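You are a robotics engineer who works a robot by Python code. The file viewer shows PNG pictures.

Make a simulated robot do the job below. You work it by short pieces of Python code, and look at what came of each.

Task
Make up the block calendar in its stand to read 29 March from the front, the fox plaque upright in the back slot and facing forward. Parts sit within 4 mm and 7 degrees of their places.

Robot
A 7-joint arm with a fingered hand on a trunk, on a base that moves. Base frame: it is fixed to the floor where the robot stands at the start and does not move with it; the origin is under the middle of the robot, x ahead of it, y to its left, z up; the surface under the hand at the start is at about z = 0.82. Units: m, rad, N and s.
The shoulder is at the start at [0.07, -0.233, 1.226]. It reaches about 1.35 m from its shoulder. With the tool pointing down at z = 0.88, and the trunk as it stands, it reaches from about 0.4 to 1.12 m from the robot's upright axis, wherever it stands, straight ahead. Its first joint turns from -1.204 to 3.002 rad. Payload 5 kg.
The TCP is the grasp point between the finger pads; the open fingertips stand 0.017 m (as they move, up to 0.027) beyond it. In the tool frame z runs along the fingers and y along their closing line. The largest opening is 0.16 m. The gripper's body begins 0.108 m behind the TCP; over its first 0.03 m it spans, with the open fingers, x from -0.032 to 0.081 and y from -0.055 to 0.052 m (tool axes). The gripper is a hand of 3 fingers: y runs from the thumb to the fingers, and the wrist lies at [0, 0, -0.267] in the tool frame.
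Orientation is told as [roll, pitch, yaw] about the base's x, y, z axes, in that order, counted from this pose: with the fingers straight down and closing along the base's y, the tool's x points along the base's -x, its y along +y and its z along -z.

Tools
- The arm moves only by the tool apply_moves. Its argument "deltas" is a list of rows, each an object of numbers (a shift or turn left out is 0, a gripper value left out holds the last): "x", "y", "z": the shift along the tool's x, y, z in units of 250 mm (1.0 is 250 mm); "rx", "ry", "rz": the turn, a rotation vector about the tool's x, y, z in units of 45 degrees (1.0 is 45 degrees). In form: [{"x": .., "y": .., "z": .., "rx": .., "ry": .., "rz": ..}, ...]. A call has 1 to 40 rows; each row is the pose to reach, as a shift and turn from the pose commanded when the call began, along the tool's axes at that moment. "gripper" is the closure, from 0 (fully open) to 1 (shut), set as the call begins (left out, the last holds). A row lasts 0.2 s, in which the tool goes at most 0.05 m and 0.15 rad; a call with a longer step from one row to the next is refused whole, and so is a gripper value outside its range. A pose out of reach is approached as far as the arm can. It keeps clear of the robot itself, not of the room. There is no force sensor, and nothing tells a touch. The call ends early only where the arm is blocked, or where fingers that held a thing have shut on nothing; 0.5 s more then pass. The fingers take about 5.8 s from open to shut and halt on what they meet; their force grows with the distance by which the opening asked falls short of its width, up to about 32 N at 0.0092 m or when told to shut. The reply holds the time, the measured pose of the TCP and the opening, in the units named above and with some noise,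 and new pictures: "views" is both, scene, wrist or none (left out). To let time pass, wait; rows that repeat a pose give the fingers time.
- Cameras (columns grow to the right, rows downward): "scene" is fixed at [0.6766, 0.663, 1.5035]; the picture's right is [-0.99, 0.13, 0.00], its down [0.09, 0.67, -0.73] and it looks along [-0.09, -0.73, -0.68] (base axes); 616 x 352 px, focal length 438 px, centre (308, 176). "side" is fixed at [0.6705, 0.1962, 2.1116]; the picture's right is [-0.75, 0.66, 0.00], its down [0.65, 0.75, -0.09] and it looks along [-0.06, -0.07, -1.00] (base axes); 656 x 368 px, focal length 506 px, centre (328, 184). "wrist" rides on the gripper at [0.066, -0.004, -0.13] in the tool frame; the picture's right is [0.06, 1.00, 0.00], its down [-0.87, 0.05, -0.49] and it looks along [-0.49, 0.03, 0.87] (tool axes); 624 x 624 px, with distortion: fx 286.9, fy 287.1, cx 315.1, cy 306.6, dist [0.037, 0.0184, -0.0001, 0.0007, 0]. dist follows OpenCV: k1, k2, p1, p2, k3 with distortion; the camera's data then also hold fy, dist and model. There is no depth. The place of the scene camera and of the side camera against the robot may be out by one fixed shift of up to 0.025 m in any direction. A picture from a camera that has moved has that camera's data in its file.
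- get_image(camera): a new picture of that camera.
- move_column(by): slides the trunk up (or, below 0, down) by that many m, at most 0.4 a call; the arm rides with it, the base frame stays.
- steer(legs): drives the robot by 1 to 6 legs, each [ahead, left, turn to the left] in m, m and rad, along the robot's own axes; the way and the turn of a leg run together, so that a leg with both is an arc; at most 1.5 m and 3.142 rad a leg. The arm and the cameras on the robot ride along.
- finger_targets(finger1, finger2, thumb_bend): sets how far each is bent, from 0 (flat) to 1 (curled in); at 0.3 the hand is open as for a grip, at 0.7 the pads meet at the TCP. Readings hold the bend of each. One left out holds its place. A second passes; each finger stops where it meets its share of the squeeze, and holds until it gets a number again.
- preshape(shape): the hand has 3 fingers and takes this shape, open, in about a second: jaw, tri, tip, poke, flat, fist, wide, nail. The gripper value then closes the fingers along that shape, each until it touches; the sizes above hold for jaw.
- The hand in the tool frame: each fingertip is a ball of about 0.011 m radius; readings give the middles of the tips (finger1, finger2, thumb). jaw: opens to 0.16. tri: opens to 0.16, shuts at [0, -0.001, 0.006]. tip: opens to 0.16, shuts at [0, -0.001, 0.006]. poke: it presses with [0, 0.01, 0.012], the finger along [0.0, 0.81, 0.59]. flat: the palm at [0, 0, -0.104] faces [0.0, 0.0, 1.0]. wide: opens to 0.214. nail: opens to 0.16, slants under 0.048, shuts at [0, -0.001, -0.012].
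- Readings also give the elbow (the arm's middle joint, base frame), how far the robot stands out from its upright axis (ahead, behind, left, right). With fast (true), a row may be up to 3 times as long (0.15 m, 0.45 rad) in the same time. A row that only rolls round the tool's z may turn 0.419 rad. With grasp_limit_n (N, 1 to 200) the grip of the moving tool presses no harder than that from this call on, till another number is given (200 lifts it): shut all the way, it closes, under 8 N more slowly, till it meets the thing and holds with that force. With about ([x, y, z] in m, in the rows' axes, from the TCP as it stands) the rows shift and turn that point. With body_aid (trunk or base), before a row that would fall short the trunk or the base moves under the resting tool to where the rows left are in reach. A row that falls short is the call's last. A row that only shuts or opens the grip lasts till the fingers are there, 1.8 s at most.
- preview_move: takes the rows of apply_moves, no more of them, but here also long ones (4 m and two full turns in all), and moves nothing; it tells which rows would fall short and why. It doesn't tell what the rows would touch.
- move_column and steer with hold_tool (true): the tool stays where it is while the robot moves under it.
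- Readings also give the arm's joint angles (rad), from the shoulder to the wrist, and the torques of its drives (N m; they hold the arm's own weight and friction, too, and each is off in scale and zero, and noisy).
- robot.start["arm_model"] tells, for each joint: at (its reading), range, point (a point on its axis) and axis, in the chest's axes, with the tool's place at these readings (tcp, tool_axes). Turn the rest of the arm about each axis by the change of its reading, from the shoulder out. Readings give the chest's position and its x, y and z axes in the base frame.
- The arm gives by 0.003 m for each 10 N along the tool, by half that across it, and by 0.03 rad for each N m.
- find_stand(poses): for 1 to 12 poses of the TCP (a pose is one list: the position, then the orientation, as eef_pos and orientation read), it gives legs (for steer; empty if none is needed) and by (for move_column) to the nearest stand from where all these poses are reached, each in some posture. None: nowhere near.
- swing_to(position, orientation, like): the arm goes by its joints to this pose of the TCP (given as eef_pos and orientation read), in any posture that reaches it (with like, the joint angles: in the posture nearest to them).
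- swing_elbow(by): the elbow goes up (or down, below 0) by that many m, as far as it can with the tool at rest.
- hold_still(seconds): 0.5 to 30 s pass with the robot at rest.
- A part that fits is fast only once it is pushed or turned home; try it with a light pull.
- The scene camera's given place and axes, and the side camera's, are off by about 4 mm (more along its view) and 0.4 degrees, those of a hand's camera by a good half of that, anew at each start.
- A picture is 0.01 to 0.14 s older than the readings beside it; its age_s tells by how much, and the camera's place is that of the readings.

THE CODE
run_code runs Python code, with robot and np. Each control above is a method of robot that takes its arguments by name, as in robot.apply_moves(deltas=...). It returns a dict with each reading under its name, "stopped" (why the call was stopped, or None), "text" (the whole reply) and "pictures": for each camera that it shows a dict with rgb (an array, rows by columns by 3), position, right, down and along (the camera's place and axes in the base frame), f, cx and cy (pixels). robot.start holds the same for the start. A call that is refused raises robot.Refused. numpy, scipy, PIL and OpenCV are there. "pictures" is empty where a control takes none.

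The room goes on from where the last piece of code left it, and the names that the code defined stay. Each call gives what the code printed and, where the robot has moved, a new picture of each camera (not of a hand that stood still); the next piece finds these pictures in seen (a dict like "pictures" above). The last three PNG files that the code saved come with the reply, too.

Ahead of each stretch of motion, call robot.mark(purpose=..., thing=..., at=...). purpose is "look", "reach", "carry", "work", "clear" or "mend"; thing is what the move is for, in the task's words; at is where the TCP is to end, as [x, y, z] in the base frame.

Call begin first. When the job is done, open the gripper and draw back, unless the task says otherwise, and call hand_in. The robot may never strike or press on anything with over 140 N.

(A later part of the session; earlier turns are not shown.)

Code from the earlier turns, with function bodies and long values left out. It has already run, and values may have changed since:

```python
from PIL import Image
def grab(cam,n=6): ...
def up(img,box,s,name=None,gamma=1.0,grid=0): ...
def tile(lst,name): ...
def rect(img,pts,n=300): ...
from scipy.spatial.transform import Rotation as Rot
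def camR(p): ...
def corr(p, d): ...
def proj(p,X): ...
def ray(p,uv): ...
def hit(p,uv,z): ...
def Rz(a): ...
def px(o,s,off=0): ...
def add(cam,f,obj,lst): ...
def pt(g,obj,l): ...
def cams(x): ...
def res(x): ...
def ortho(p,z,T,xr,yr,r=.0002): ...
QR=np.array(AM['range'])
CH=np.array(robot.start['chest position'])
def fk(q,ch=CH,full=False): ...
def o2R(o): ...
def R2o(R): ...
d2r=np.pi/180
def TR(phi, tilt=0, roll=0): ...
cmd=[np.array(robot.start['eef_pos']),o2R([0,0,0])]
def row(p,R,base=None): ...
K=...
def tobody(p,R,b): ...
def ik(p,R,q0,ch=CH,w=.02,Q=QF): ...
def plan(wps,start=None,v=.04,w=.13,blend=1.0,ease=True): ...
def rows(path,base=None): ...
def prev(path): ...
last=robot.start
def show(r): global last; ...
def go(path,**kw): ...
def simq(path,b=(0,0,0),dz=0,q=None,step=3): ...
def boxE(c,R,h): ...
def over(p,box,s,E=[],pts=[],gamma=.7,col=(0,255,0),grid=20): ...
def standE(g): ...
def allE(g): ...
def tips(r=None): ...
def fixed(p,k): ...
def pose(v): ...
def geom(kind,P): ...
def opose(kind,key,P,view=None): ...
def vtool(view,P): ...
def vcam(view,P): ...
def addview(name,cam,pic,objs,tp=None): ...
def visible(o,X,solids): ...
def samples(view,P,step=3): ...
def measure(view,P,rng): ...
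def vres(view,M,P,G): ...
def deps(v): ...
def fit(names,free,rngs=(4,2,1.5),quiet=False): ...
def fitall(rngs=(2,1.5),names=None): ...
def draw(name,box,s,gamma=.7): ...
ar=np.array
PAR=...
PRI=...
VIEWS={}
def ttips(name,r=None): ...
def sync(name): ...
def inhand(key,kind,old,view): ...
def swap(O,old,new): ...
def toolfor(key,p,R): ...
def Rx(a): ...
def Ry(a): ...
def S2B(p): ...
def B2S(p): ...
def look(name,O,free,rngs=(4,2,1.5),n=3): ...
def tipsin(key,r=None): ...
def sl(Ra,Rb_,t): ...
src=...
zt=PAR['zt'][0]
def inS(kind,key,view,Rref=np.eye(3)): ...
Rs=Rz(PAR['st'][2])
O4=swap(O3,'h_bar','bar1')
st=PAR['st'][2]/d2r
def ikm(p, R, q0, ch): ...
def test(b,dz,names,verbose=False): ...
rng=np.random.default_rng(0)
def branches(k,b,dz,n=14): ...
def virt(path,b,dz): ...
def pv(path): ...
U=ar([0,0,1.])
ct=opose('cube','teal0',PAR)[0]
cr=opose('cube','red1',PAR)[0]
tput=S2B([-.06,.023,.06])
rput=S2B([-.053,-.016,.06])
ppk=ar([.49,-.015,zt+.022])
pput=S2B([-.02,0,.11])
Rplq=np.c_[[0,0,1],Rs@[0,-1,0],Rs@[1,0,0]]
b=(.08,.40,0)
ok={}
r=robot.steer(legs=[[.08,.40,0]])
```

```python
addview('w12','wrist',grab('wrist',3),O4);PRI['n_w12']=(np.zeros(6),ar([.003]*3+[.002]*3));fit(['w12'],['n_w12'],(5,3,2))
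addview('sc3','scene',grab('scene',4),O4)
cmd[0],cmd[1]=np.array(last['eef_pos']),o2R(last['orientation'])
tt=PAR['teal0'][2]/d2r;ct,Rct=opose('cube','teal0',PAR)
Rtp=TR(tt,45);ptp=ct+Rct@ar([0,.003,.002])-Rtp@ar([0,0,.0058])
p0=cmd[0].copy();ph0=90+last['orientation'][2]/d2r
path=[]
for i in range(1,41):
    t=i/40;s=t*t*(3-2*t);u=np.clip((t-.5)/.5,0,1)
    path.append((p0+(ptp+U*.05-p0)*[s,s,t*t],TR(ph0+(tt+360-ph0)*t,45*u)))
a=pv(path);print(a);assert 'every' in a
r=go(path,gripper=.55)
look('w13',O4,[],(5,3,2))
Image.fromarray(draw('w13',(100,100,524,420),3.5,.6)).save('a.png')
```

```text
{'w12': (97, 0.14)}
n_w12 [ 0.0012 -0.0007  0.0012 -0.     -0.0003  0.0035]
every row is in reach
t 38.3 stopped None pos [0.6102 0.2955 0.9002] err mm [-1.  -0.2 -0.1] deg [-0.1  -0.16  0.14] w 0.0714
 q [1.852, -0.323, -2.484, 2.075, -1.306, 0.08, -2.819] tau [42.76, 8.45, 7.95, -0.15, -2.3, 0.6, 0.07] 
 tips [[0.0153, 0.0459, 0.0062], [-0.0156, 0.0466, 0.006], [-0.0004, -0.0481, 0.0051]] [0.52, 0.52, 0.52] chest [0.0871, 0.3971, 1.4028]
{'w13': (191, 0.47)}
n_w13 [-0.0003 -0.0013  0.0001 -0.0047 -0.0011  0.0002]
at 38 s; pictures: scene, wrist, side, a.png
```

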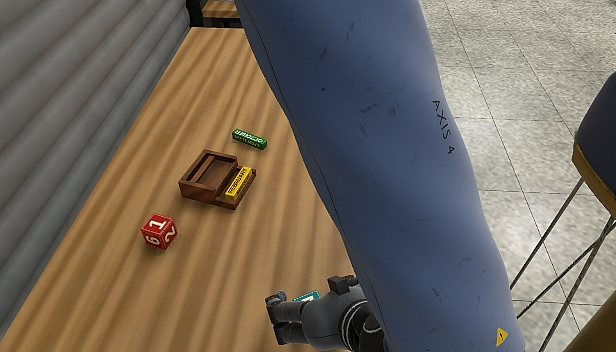

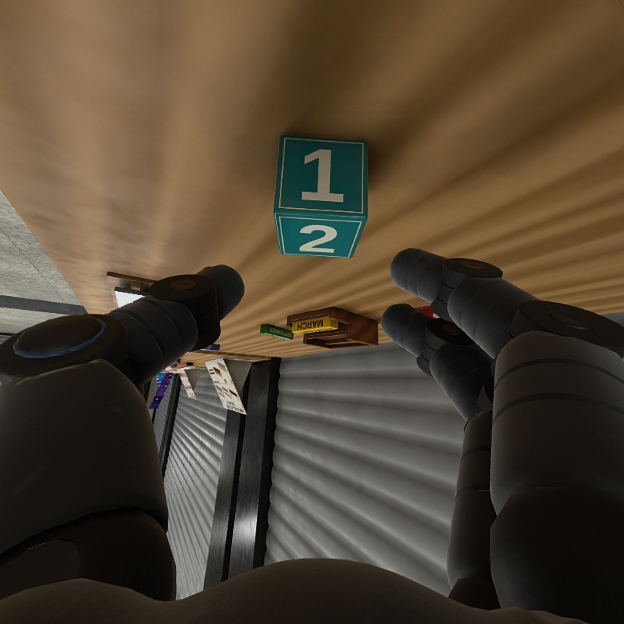

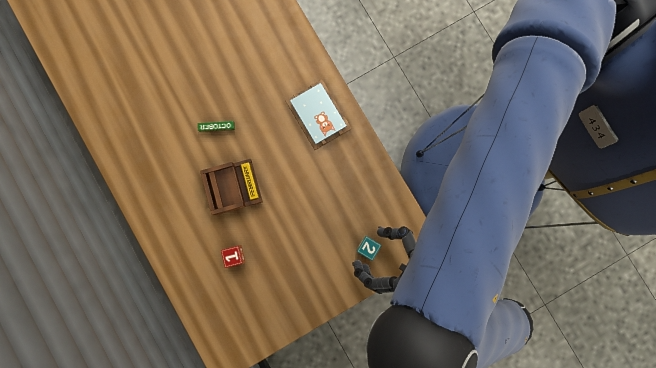

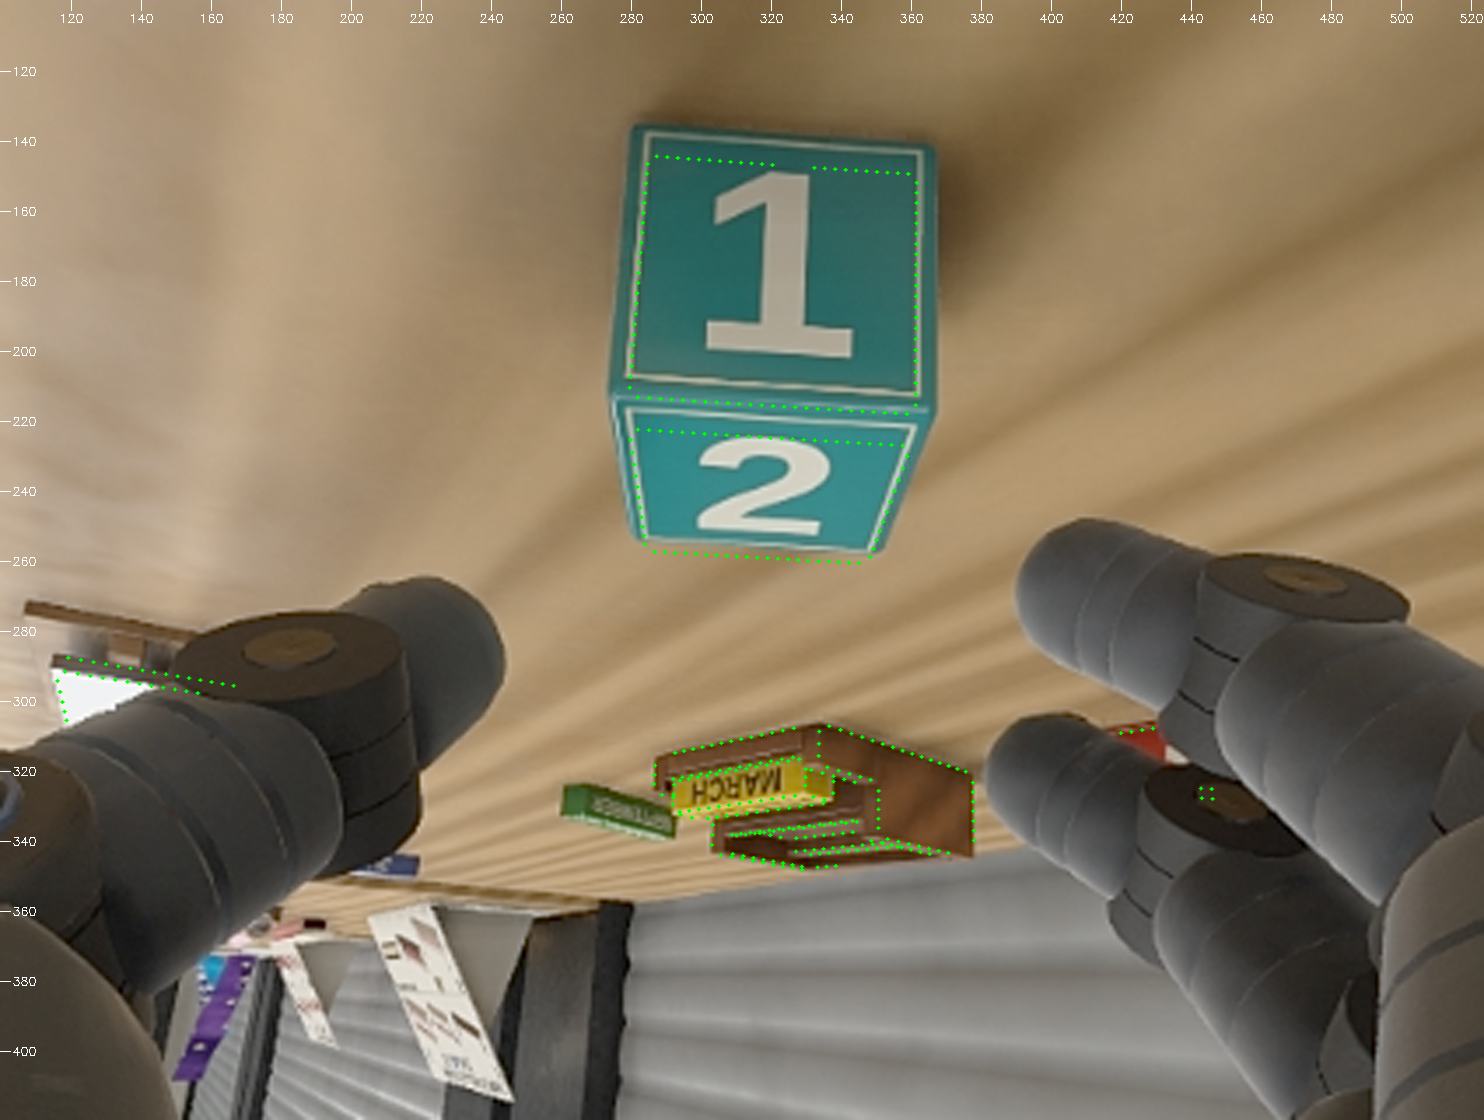

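```python
PAR['n_w13']=ar([0.0005,-.003,.0025,0,0,0]);PRI['n_w13']=(np.zeros(6),ar([.005]*3+[.003]*3))
fit(['w13'],['n_w13'],(3,2,1.5))
PRI['n_w13']=(np.zeros(6),ar([.001]*3+[.0015]*3));PRI['n_w12']=(np.zeros(6),ar([.001]*3+[.002]*3))
addview('sd4','side',grab('side',4),O4);addview('sc4','scene',grab('scene',4),[o for o in O4 if o[1] not in('plq0','teal0')])
PRI['plq']=(ar([.0905,.1295,.005]),ar([.002,.002,.001]))
fitall((2,1.5));zt=PAR['zt'][0]
Image.fromarray(draw('w13',(100,100,524,420),3.5,.6)).save('a.png')
Image.fromarray(over(vcam(VIEWS['w13'],PAR),(160,220,480,370),5,[],ttips('w13'),gamma=.5)).save('b.png')
Image.fromarray(over(vcam(VIEWS['sd4'],PAR),(340,215,425,300),9,[],ttips('w13'),gamma=.5)).save('c.png')
```

```text
{'w13': (282, 0.11)}
n_w13 [ 0.0004 -0.0037  0.0015  0.0006  0.0002  0.0001]
{'w0': (514, 0.12), 'sc1': (309, 0.09), 'sd1': (148, 0.11), 'w1': (326, 0.11), 'w2': (345, 0.14), 'w4': (348, 0.16), 'sc2': (299, 0.09), 'sd2': (134, 0.1), 'w5': (194, 0.09), 'w6': (155, 0.11), 'w9': (559, 0.14), 'w10': (541, 0.16), 'w11': (591, 0.16), 'w12': (95, 0.11), 'sc3': (238, 0.1), 'w13': (281, 0.1), 'sd4': (132, 0.08), 'sc4': (211, 0.11)}
zt [0.8201] +- [0.0006]
shift [-0.0135 -0.0051 -0.0118] +- [0.0035 0.0041 0.0043]
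c_scene [ 0.0016 -0.0015  0.0045 -0.0058 -0.0048 -0.0031] +- [0.0034 0.0034 0.0046 0.0009 0.0013 0.0012]
c_side [ 0.0003  0.0017  0.0028 -0.0013 -0.0009  0.0022] +- [0.0036 0.0034 0.0043 0.0029 0.0036 0.0013]
c_wrist [ 0.0003 -0.002   0.005   0.0007  0.0004  0.0003] +- [0.0004 0.0004 0.0007 0.0007 0.0008 0.0011]
cube [0.0449 0.0195] +- [0.0001 0.    ]
bar [0.0903 0.0194] +- [0.0002 0.0001]
plq [0.0905 0.1288 0.0054] +- [0.002  0.0016 0.0004]
{'D1': (80.5, 0.2), 'D2': (123.4, 0.2), 'W': (112.3, 0.2), 'Wi': (93.3, 0.2), 'H1': (18.9, 0.1), 'H2': (45.0, 0.1), 'xb': (11.2, 0.1), 'Hb': (44.9, 0.1), 'xd1': (17.1, 0.2), 'xd2': (29.8, 0.2), 'Hd': (38.3, 0.2), 'Hf': (30.8, 0.2), 'xl1': (77.1, 0.2), 'xl2': (80.4, 0.2), 'Hl': (35.9, 0.1), 'H0': (10.3, 0.2), 'xr1': (94.4, 0.3), 'xr2': (97.1, 0.2), 'Hr': (13.2, 0.4), 'xf': (119.1, 0.2), 'Hfl': (13.6, 0.1)}
st [ 0.8246 -0.0743 -0.4431] +- [0.0004 0.0005 0.0013]
red0 [0.8762 0.1043 0.8065] +- [0.0004 0.0004 0.0032]
teal0 [0.6131 0.2897 0.3108] +- [0.0004 0.0004 0.0025]
bar0 [ 0.8211  0.2198 -0.4708] +- [0.0004 0.0004 0.0016]
plq0 [ 0.4844 -0.0478  0.8362 -0.1847] +- [0.0012 0.0012 0.0008 0.0041]
n_w0 [-0.0004 -0.001   0.0002 -0.0006  0.      0.0001]
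n_w1 [ 0.0007  0.0001 -0.0006  0.0007 -0.0008 -0.0001]
n_w2 [-0.0004  0.0004  0.0007  0.0002 -0.0008  0.0005]
n_w4 [ 0.0003 -0.0003  0.0003 -0.0012 -0.001   0.0003]
red1 [0.8773 0.0861 1.1004] +- [0.0004 0.0004 0.0025]
n_w5 [-0.0007 -0.0005 -0.0004  0.0003 -0.0003 -0.0018]
n_w6 [ 0.0009  0.0007  0.0002 -0.0001  0.0002 -0.0003]
h_bar [-0.0078  0.0062  0.0098 -2.3549  2.0538  0.0126] +- [0.0004 0.0004 0.0007 0.0037 0.0086 0.0107]
n_w9 [-0.0005  0.0006 -0.0007  0.0005  0.0005 -0.001 ]
n_w10 [ 0.0006  0.0011 -0.0004  0.0009  0.0005 -0.0009]
bar1 [ 0.7261 -0.0286  0.8405  0.0103 -0.026  -2.0149] +- [0.0004 0.0005 0.0007 0.0091 0.0098 0.0035]
n_w11 [-0.     -0.0005 -0.0001  0.0004  0.      0.0006]
n_w12 [ 0.0001  0.      0.001  -0.0007 -0.0005  0.0027]
n_w13 [-0.0007 -0.0014  0.0005  0.0004  0.0004  0.    ]
at 38 s; pictures: a.png, b.png, c.png
```

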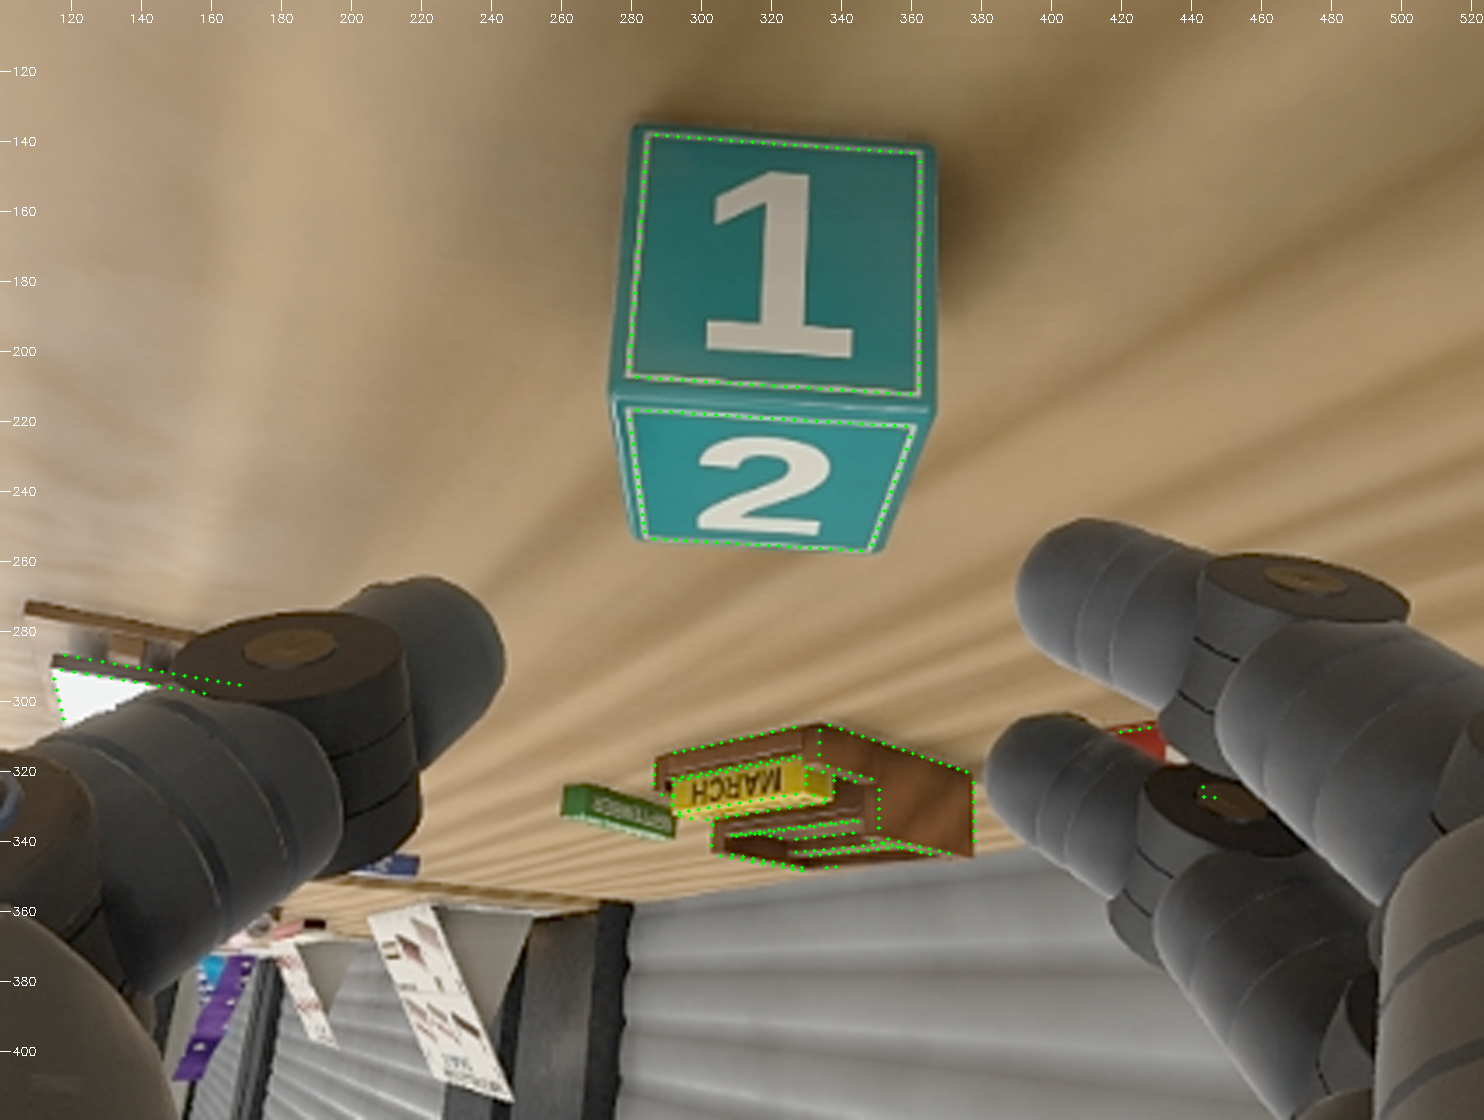

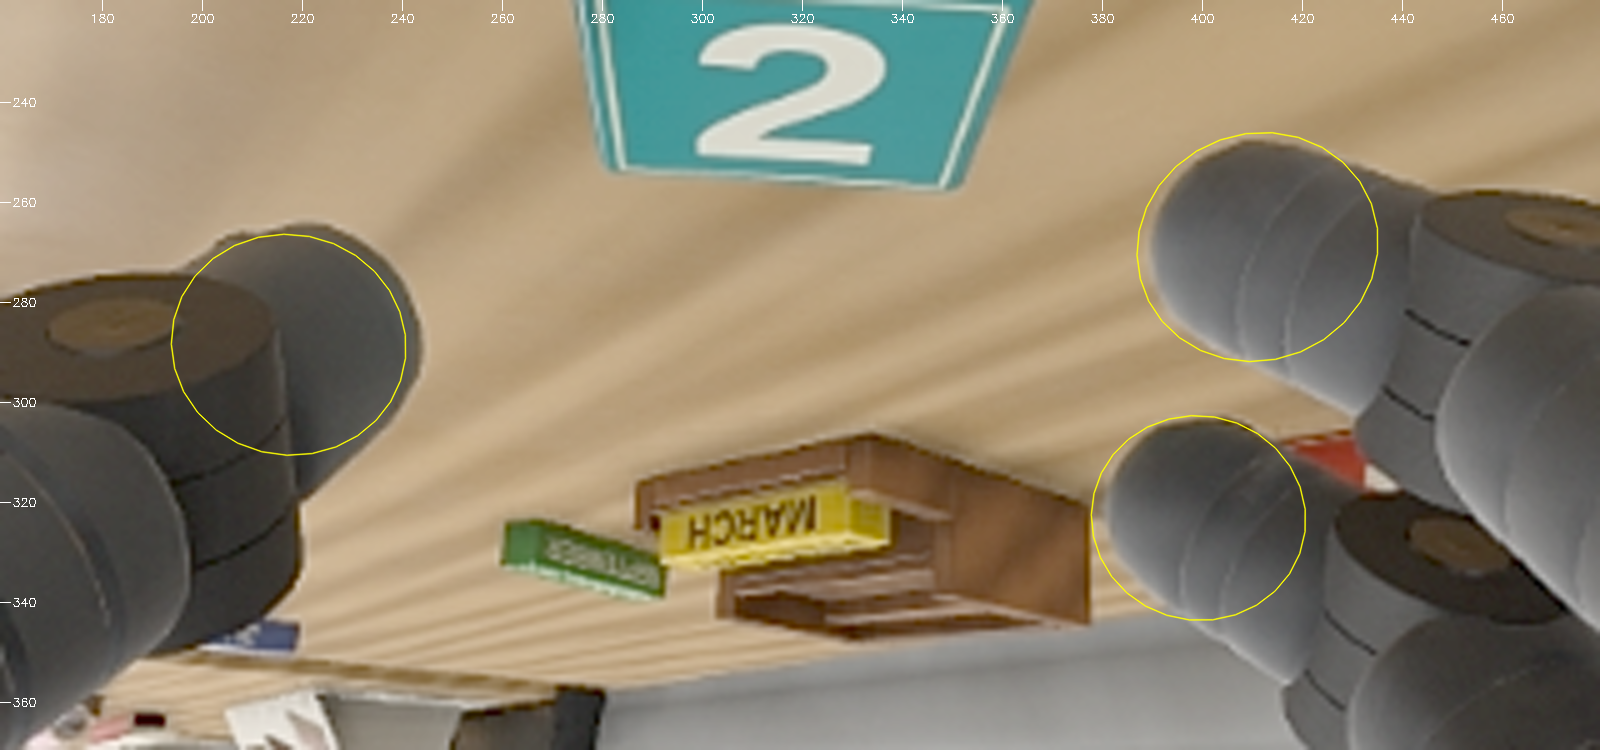

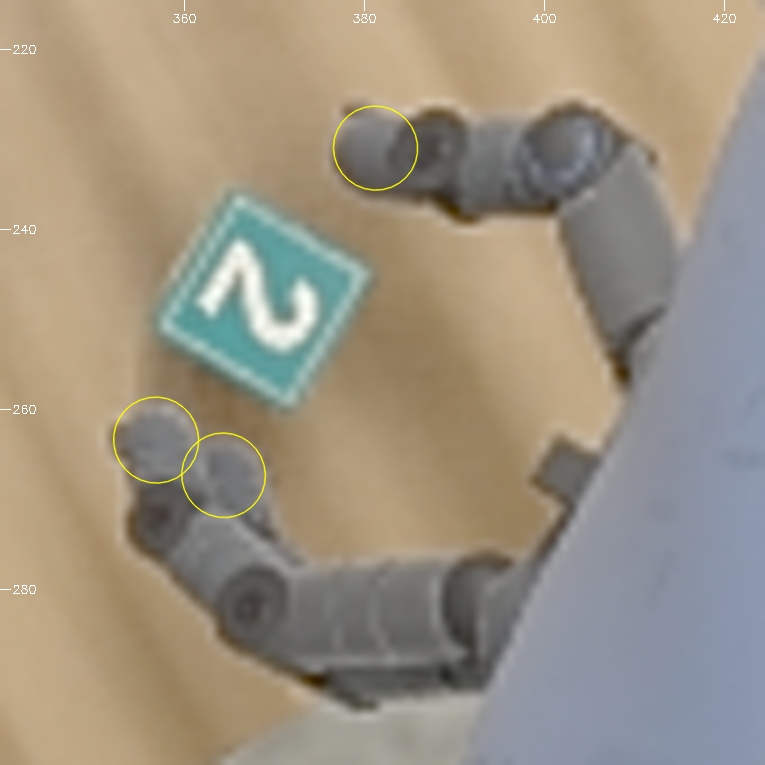

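```python
sync('w13')
tt=PAR['teal0'][2]/d2r;ct,Rct=opose('cube','teal0',PAR)
Rtp=TR(tt,45);ptp=ct+Rct@ar([0,.0025,.001])-Rtp@ar([0,0,.0058])
path=plan([(ptp+U*.01,Rtp,.02),(ptp,Rtp,.01)]);a=pv(path);assert 'every' in a,a
r=go(path,gripper=.64)
look('w14',O4,[],(4,3,2));print([((t-ct)@Rct*1e3).round(1) for t,_ in ttips('w14')])
Image.fromarray(draw('w14',(160,200,480,400),4,.6)).save('a.png')
```

```text
sync mm [-0.6 -0.7 -0.2] deg [ 0.02 -0.11  0.11]
t 39.7 stopped None pos [0.6114 0.2973 0.849 ] err mm [0.3 1.3 1.3] deg [-0.16 -0.18 -0.11] w 0.0579
 q [1.745, -0.328, -2.525, 1.998, -1.325, 0.026, -2.824] tau [43.03, 5.76, 7.82, -0.39, -2.28, 0.43, 0.08] 
 tips [[0.0149, 0.0395, 0.0063], [-0.0149, 0.0391, 0.0062], [0.0003, -0.0405, 0.0045]] [0.56, 0.56, 0.55] chest [0.0872, 0.397, 1.4032]
{'w14': (153, 0.1)}
n_w14 [-0.0004 -0.0012  0.0007 -0.0013 -0.0011 -0.001 ]
[array([39.3, 11.9, -9.3]), array([38.8, -9.1, 11.8]), array([-40.8,   2.9,   2.1])]
at 40 s; pictures: scene, wrist, side, a.png
```

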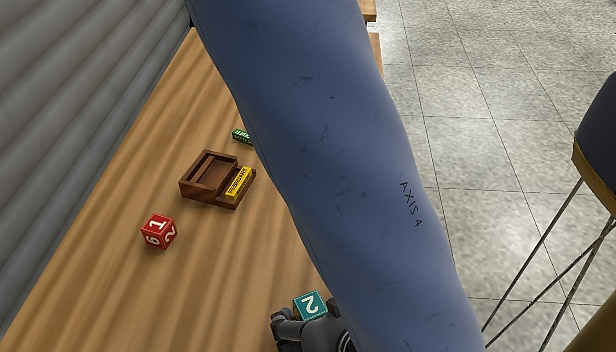

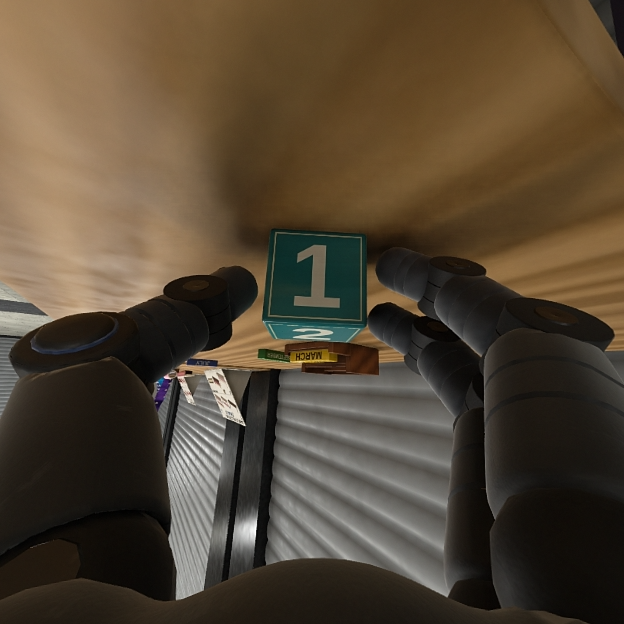

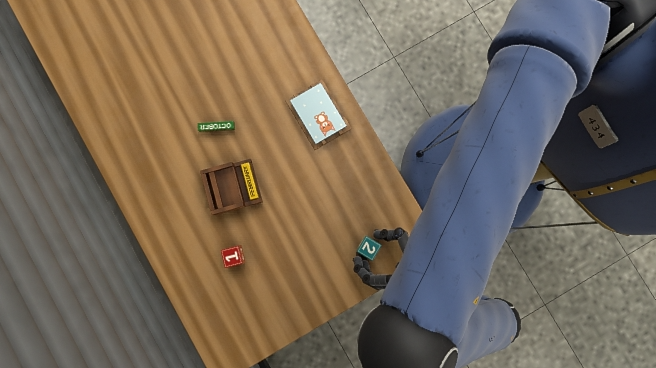

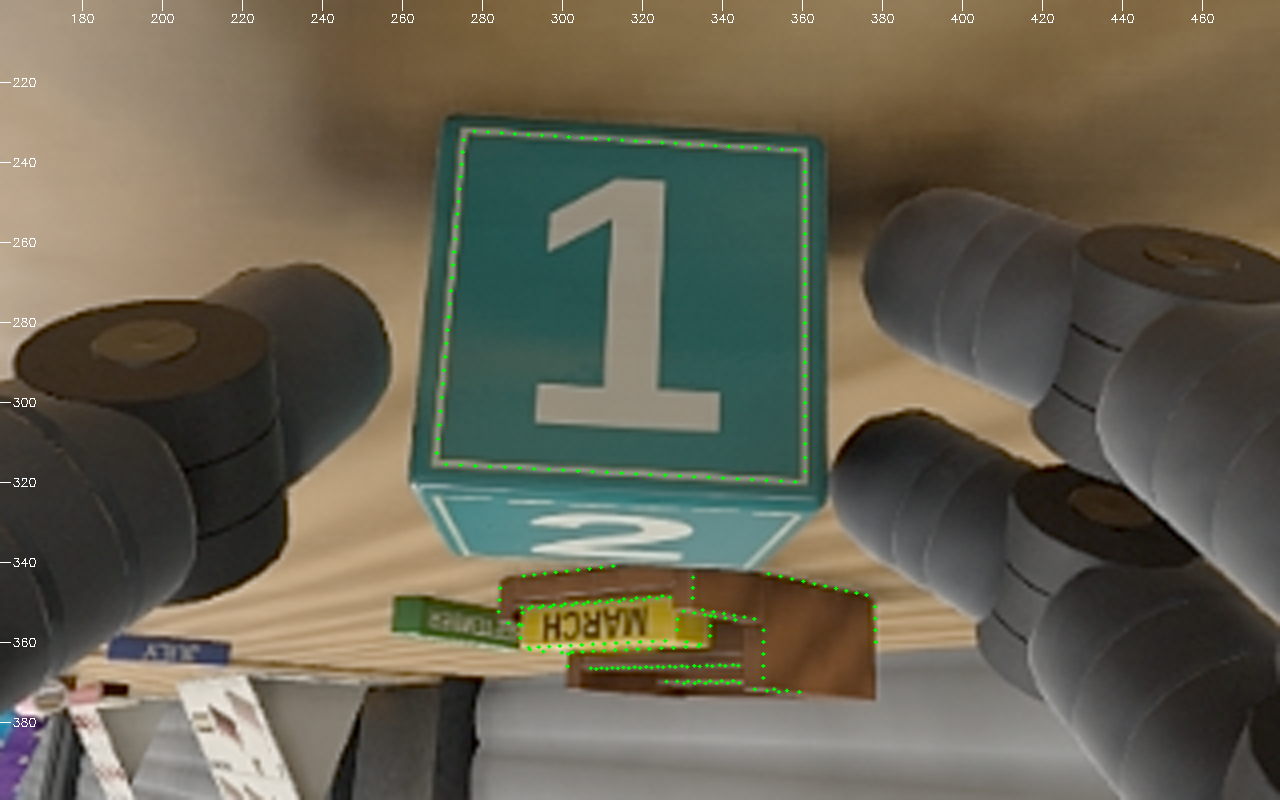

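```python
src=src.replace("np.linalg.norm(o-a)<.3:","np.linalg.norm(o-a)<(.17 if view['cam']=='wrist' and np.linalg.norm(o-a)<.22 else .3):");exec(src)
sync('w14')
r=go([tuple(cmd)],gripper=.79,grasp_limit_n=14)
inhand('h_teal','cube','teal0','w14');print(PAR['h_teal'])
O5=swap(O4,'teal0','h_teal')
look('w15',O5,['h_teal'],(3,2,1.5));print(tipsin('h_teal'))
a=draw('w15',(200,210,440,360),5,.5)
Rs=Rz(PAR['st'][2]);Rtc=Rs@np.c_[[0,-1,0],[0,0,1],[-1,0,0]];ctf=S2B([-.0535,.0233,.053])
ptf,Rtf=toolfor('h_teal',ctf,Rtc)
robot.mark(purpose='carry',thing='teal number cube (2)',at=ptf.tolist())
r=go(plan([(cmd[0]+U*.012,cmd[1],.003)]))
look('w16',O5,['h_teal'],(3,2,1.5));print(tipsin('h_teal'))
Image.fromarray(np.vstack([a,draw('w16',(200,210,440,360),5,.5)])).save('a.png')
```

```text
sync mm [-0.  -0.8  0.5] deg [-0.04 -0.15 -0.04]
t 40.7 stopped None pos [0.6114 0.2972 0.8489] err mm [0.4 2.  0.8] deg [-0.03  0.04  0.01] w 0.042
 q [1.745, -0.328, -2.527, 1.998, -1.323, 0.026, -2.824] tau [43.91, 7.08, 7.96, -0.16, -2.42, 0.61, -0.05] 
 tips [[0.0156, 0.0315, 0.0061], [-0.0152, 0.0305, 0.0065], [0.0001, -0.032, 0.004]] [0.6, 0.6, 0.6] chest [0.0871, 0.3973, 1.4032]
[-0.0002  0.0003  0.0081 -1.76   -1.757   0.7281]
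{'w15': (175, 0.07)}
n_w15 [-0.0006 -0.0005  0.0009 -0.0016 -0.0003 -0.0011]
h_teal [-0.      0.0006  0.0076 -1.7579 -1.7617  0.7197] +- [0.0001 0.0002 0.0003 0.0073 0.0115 0.0119]
[[ 30.9  12.3  -9.8]
 [ 29.9  -9.8  11.7]
 [-32.6   2.5   2.3]]
t 42.2 stopped None pos [0.6115 0.2969 0.8609] err mm [0.5 1.7 0.8] deg [-0.   -0.03 -0.02] w 0.0416
 q [1.765, -0.321, -2.513, 2.016, -1.326, 0.035, -2.822] tau [43.63, 7.77, 7.56, 0.33, -2.51, 0.42, -0.04] 
 tips [[0.0156, 0.0315, 0.0061], [-0.0152, 0.0305, 0.0065], [0.0001, -0.032, 0.004]] [0.6, 0.6, 0.6] chest [0.0871, 0.3974, 1.4032]
{'w16': (159, 0.09)}
n_w16 [-0.0004 -0.0006  0.0007 -0.0013  0.0006 -0.0006]
h_teal [ 0.      0.0006  0.0079 -1.7481 -1.7503  0.73  ] +- [0.0001 0.0002 0.0003 0.0078 0.0121 0.0124]
[[ 30.9  12.3  -9.7]
 [ 29.9  -9.5  12.1]
 [-32.6   2.7   2.4]]
at 42 s; pictures: scene, wrist, side, a.png
```

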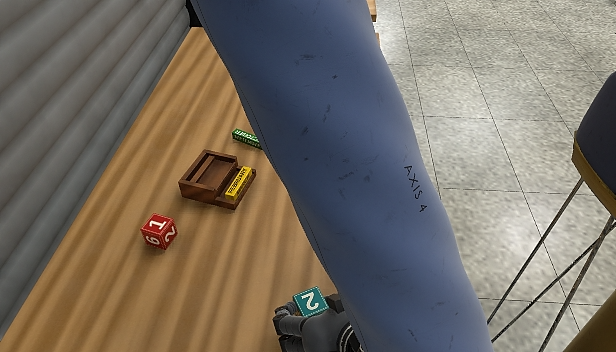

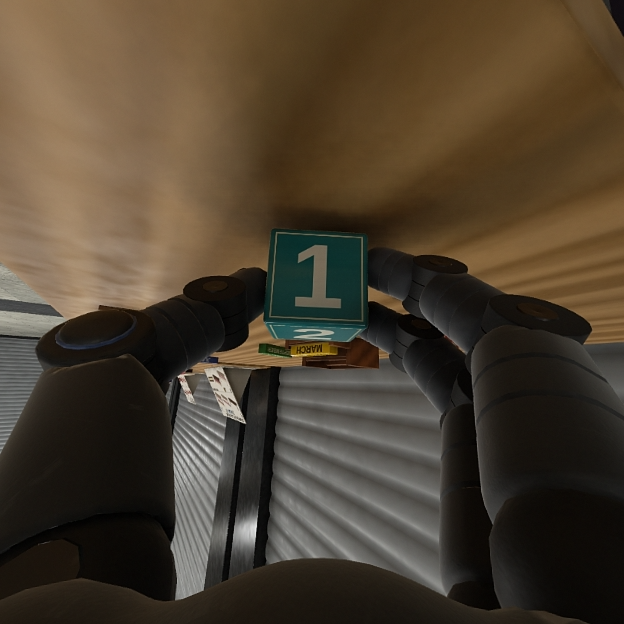

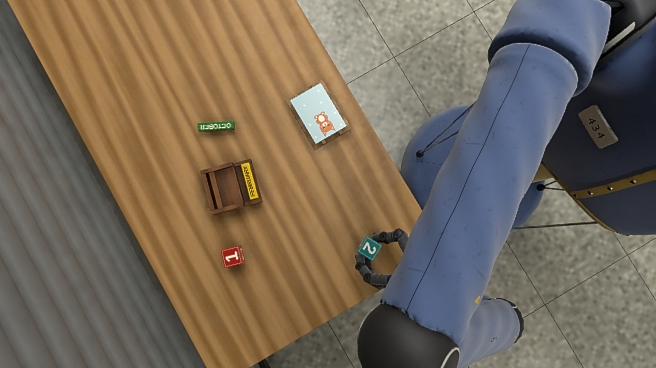

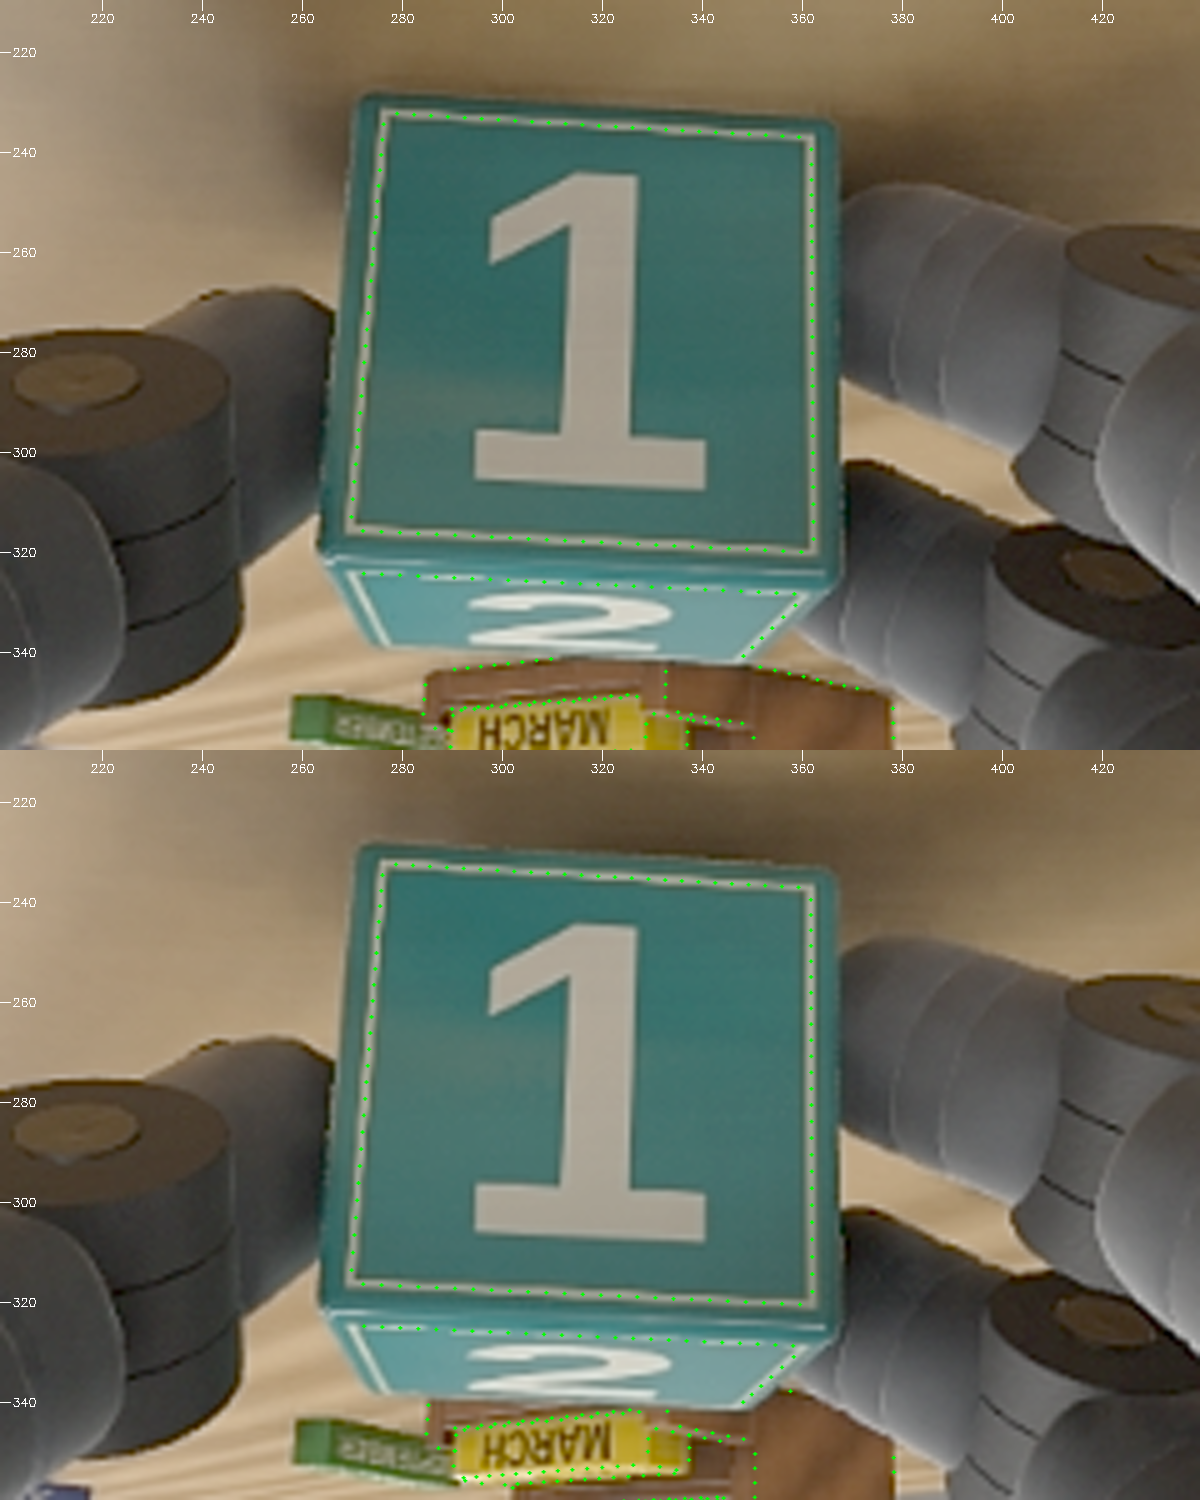

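```python
sync('w16')
ptf,Rtf=toolfor('h_teal',ctf,Rtc)
p1,R1=cmd[0].copy(),cmd[1].copy()
print(Rot.from_matrix(R1.T@Rtf).as_rotvec()/d2r,[sl(R1,Rtf,t)[:,2].round(2) for t in(.25,.5,.75)])
path=plan([(p1+U*.04,sl(R1,Rtf,.08),.02),(ptf+U*.05+Rs@[-.02,.03,0],sl(R1,Rtf,.95),.03),(ptf+U*.021,Rtf,.015)],w=.11,blend=2)
a=pv(path);print(len(path),a);assert 'every' in a
r=go(path)
PAR['h_teal2']=PAR['h_teal'].copy();O5=swap(O4,'teal0','h_teal2')
if not r['stopped']:
    look('w17',O5,['h_teal2'],(5,3,2,1.5));print(tipsin('h_teal2'));inS('cube','h_teal2','w17',Rs.T@Rtc)
    Image.fromarray(draw('w17',(200,150,500,480),4,.5)).save('a.png')
```

```text
sync mm [-0.7  0.6 -0.9] deg [0.05 0.03 0.03]
[  0.8627  42.1932 141.0138] [array([ 0.23, -0.53, -0.82]), array([ 0.33, -0.39, -0.86]), array([ 0.48, -0.3 , -0.82])]
28 every row is in reach
t 48.7 stopped None pos [ 0.7817 -0.0281  0.9002] err mm [ 0.2 -0.7  0.5] deg [-0.08  0.15  0.35] w 0.0416
 q [1.599, 1.016, -2.173, 2.168, -0.997, -1.077, -1.682] tau [36.69, 1.47, 15.64, 0.62, 0.18, -1.34, 0.11] 
 tips [[0.0156, 0.0315, 0.0061], [-0.0152, 0.0305, 0.0065], [0.0001, -0.032, 0.004]] [0.6, 0.6, 0.6] chest [0.0864, 0.3909, 1.4039]
{'w17': (516, 0.12)}
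n_w17 [ 0.0005  0.0004 -0.0013  0.0036 -0.0023  0.0008]
h_teal2 [-0.      0.0005  0.0079 -1.7498 -1.7515  0.7317] +- [0.0001 0.0002 0.0003 0.0077 0.012  0.0123]
[[ 31.   12.3  -9.8]
 [ 30.   -9.5  12. ]
 [-32.5   2.8   2.5]]
h_teal2 in stand mm [-53.8  24.1  73.5] deg [ 0.05 -0.06  0.29]
at 49 s; pictures: scene, wrist, side, a.png
```

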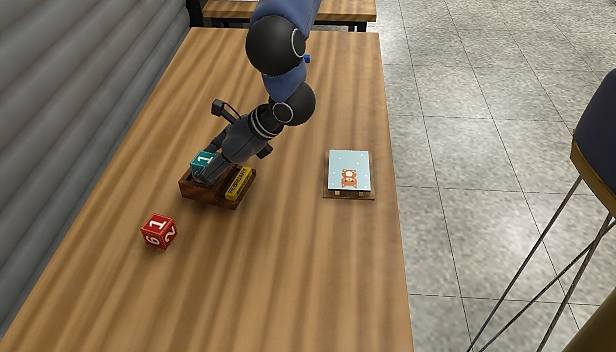

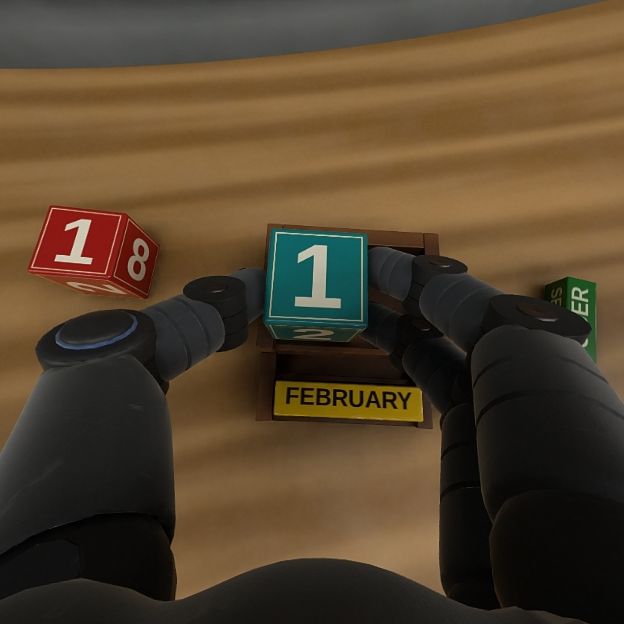

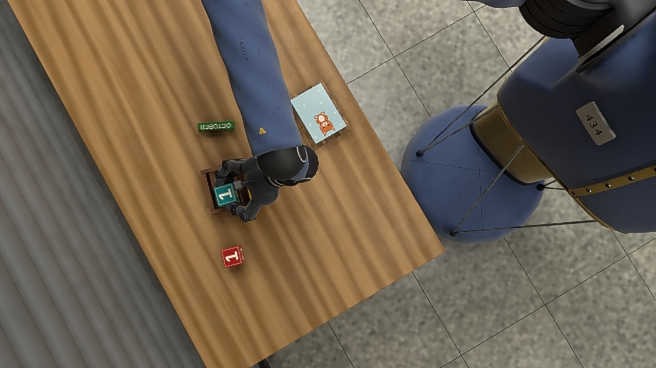

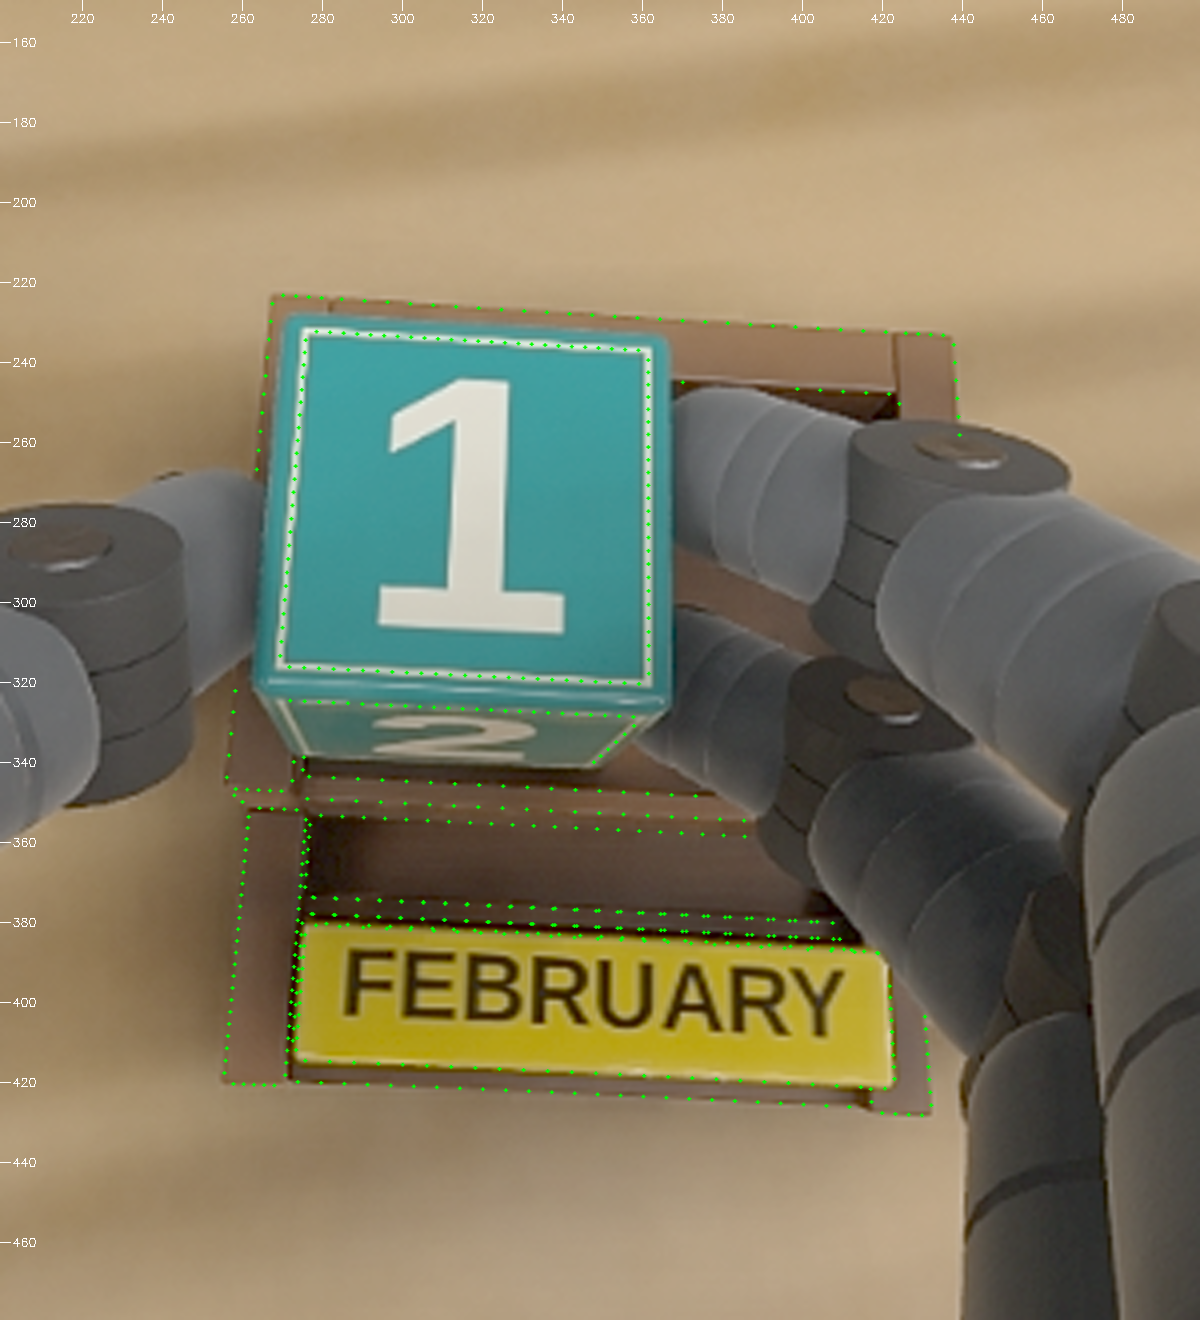

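```python
sync('w17')
pa,Rtf=toolfor('h_teal2',S2B([-.0535,.0232,.066]),Rtc);pb,_=toolfor('h_teal2',S2B([-.0535,.0237,.0536]),Rtc)
r=go(plan([(pa,Rtf,.005),(pb,Rtf,.004)]))
look('w18',O5,['h_teal2'],(3,2,1.5));print(tipsin('h_teal2'));inS('cube','h_teal2','w18',Rs.T@Rtc)
Image.fromarray(draw('w18',(200,180,500,480),4,.5)).save('a.png')
```

```text
sync mm [ 0.   0.8 -0.5] deg [ 0.06 -0.16  0.41]
t 50.3 stopped None pos [ 0.7811 -0.0275  0.8812] err mm [-0.5 -0.4  1.9] deg [-0.19  0.15 -0.32] w 0.0416
 q [1.566, 1.007, -2.178, 2.142, -0.942, -1.094, -1.714] tau [35.98, 2.53, 14.45, 2.04, 0.39, -1.08, -0.07] 
 tips [[0.0156, 0.0315, 0.0061], [-0.0152, 0.0305, 0.0065], [0.0001, -0.032, 0.004]] [0.6, 0.6, 0.6] chest [0.0862, 0.391, 1.4039]
{'w18': (541, 0.15)}
n_w18 [-0.0001  0.0002 -0.0006  0.0037 -0.0023  0.0002]
h_teal2 [ 0.      0.0005  0.0078 -1.7487 -1.7501  0.7338] +- [0.0001 0.0003 0.0003 0.0097 0.0124 0.0126]
[[ 31.   12.1  -9.9]
 [ 29.9  -9.6  11.9]
 [-32.5   2.7   2.4]]
h_teal2 in stand mm [-53.4  23.3  53.7] deg [ 0.04 -0.18 -0.2 ]
at 50 s; pictures: scene, wrist, side, a.png
```

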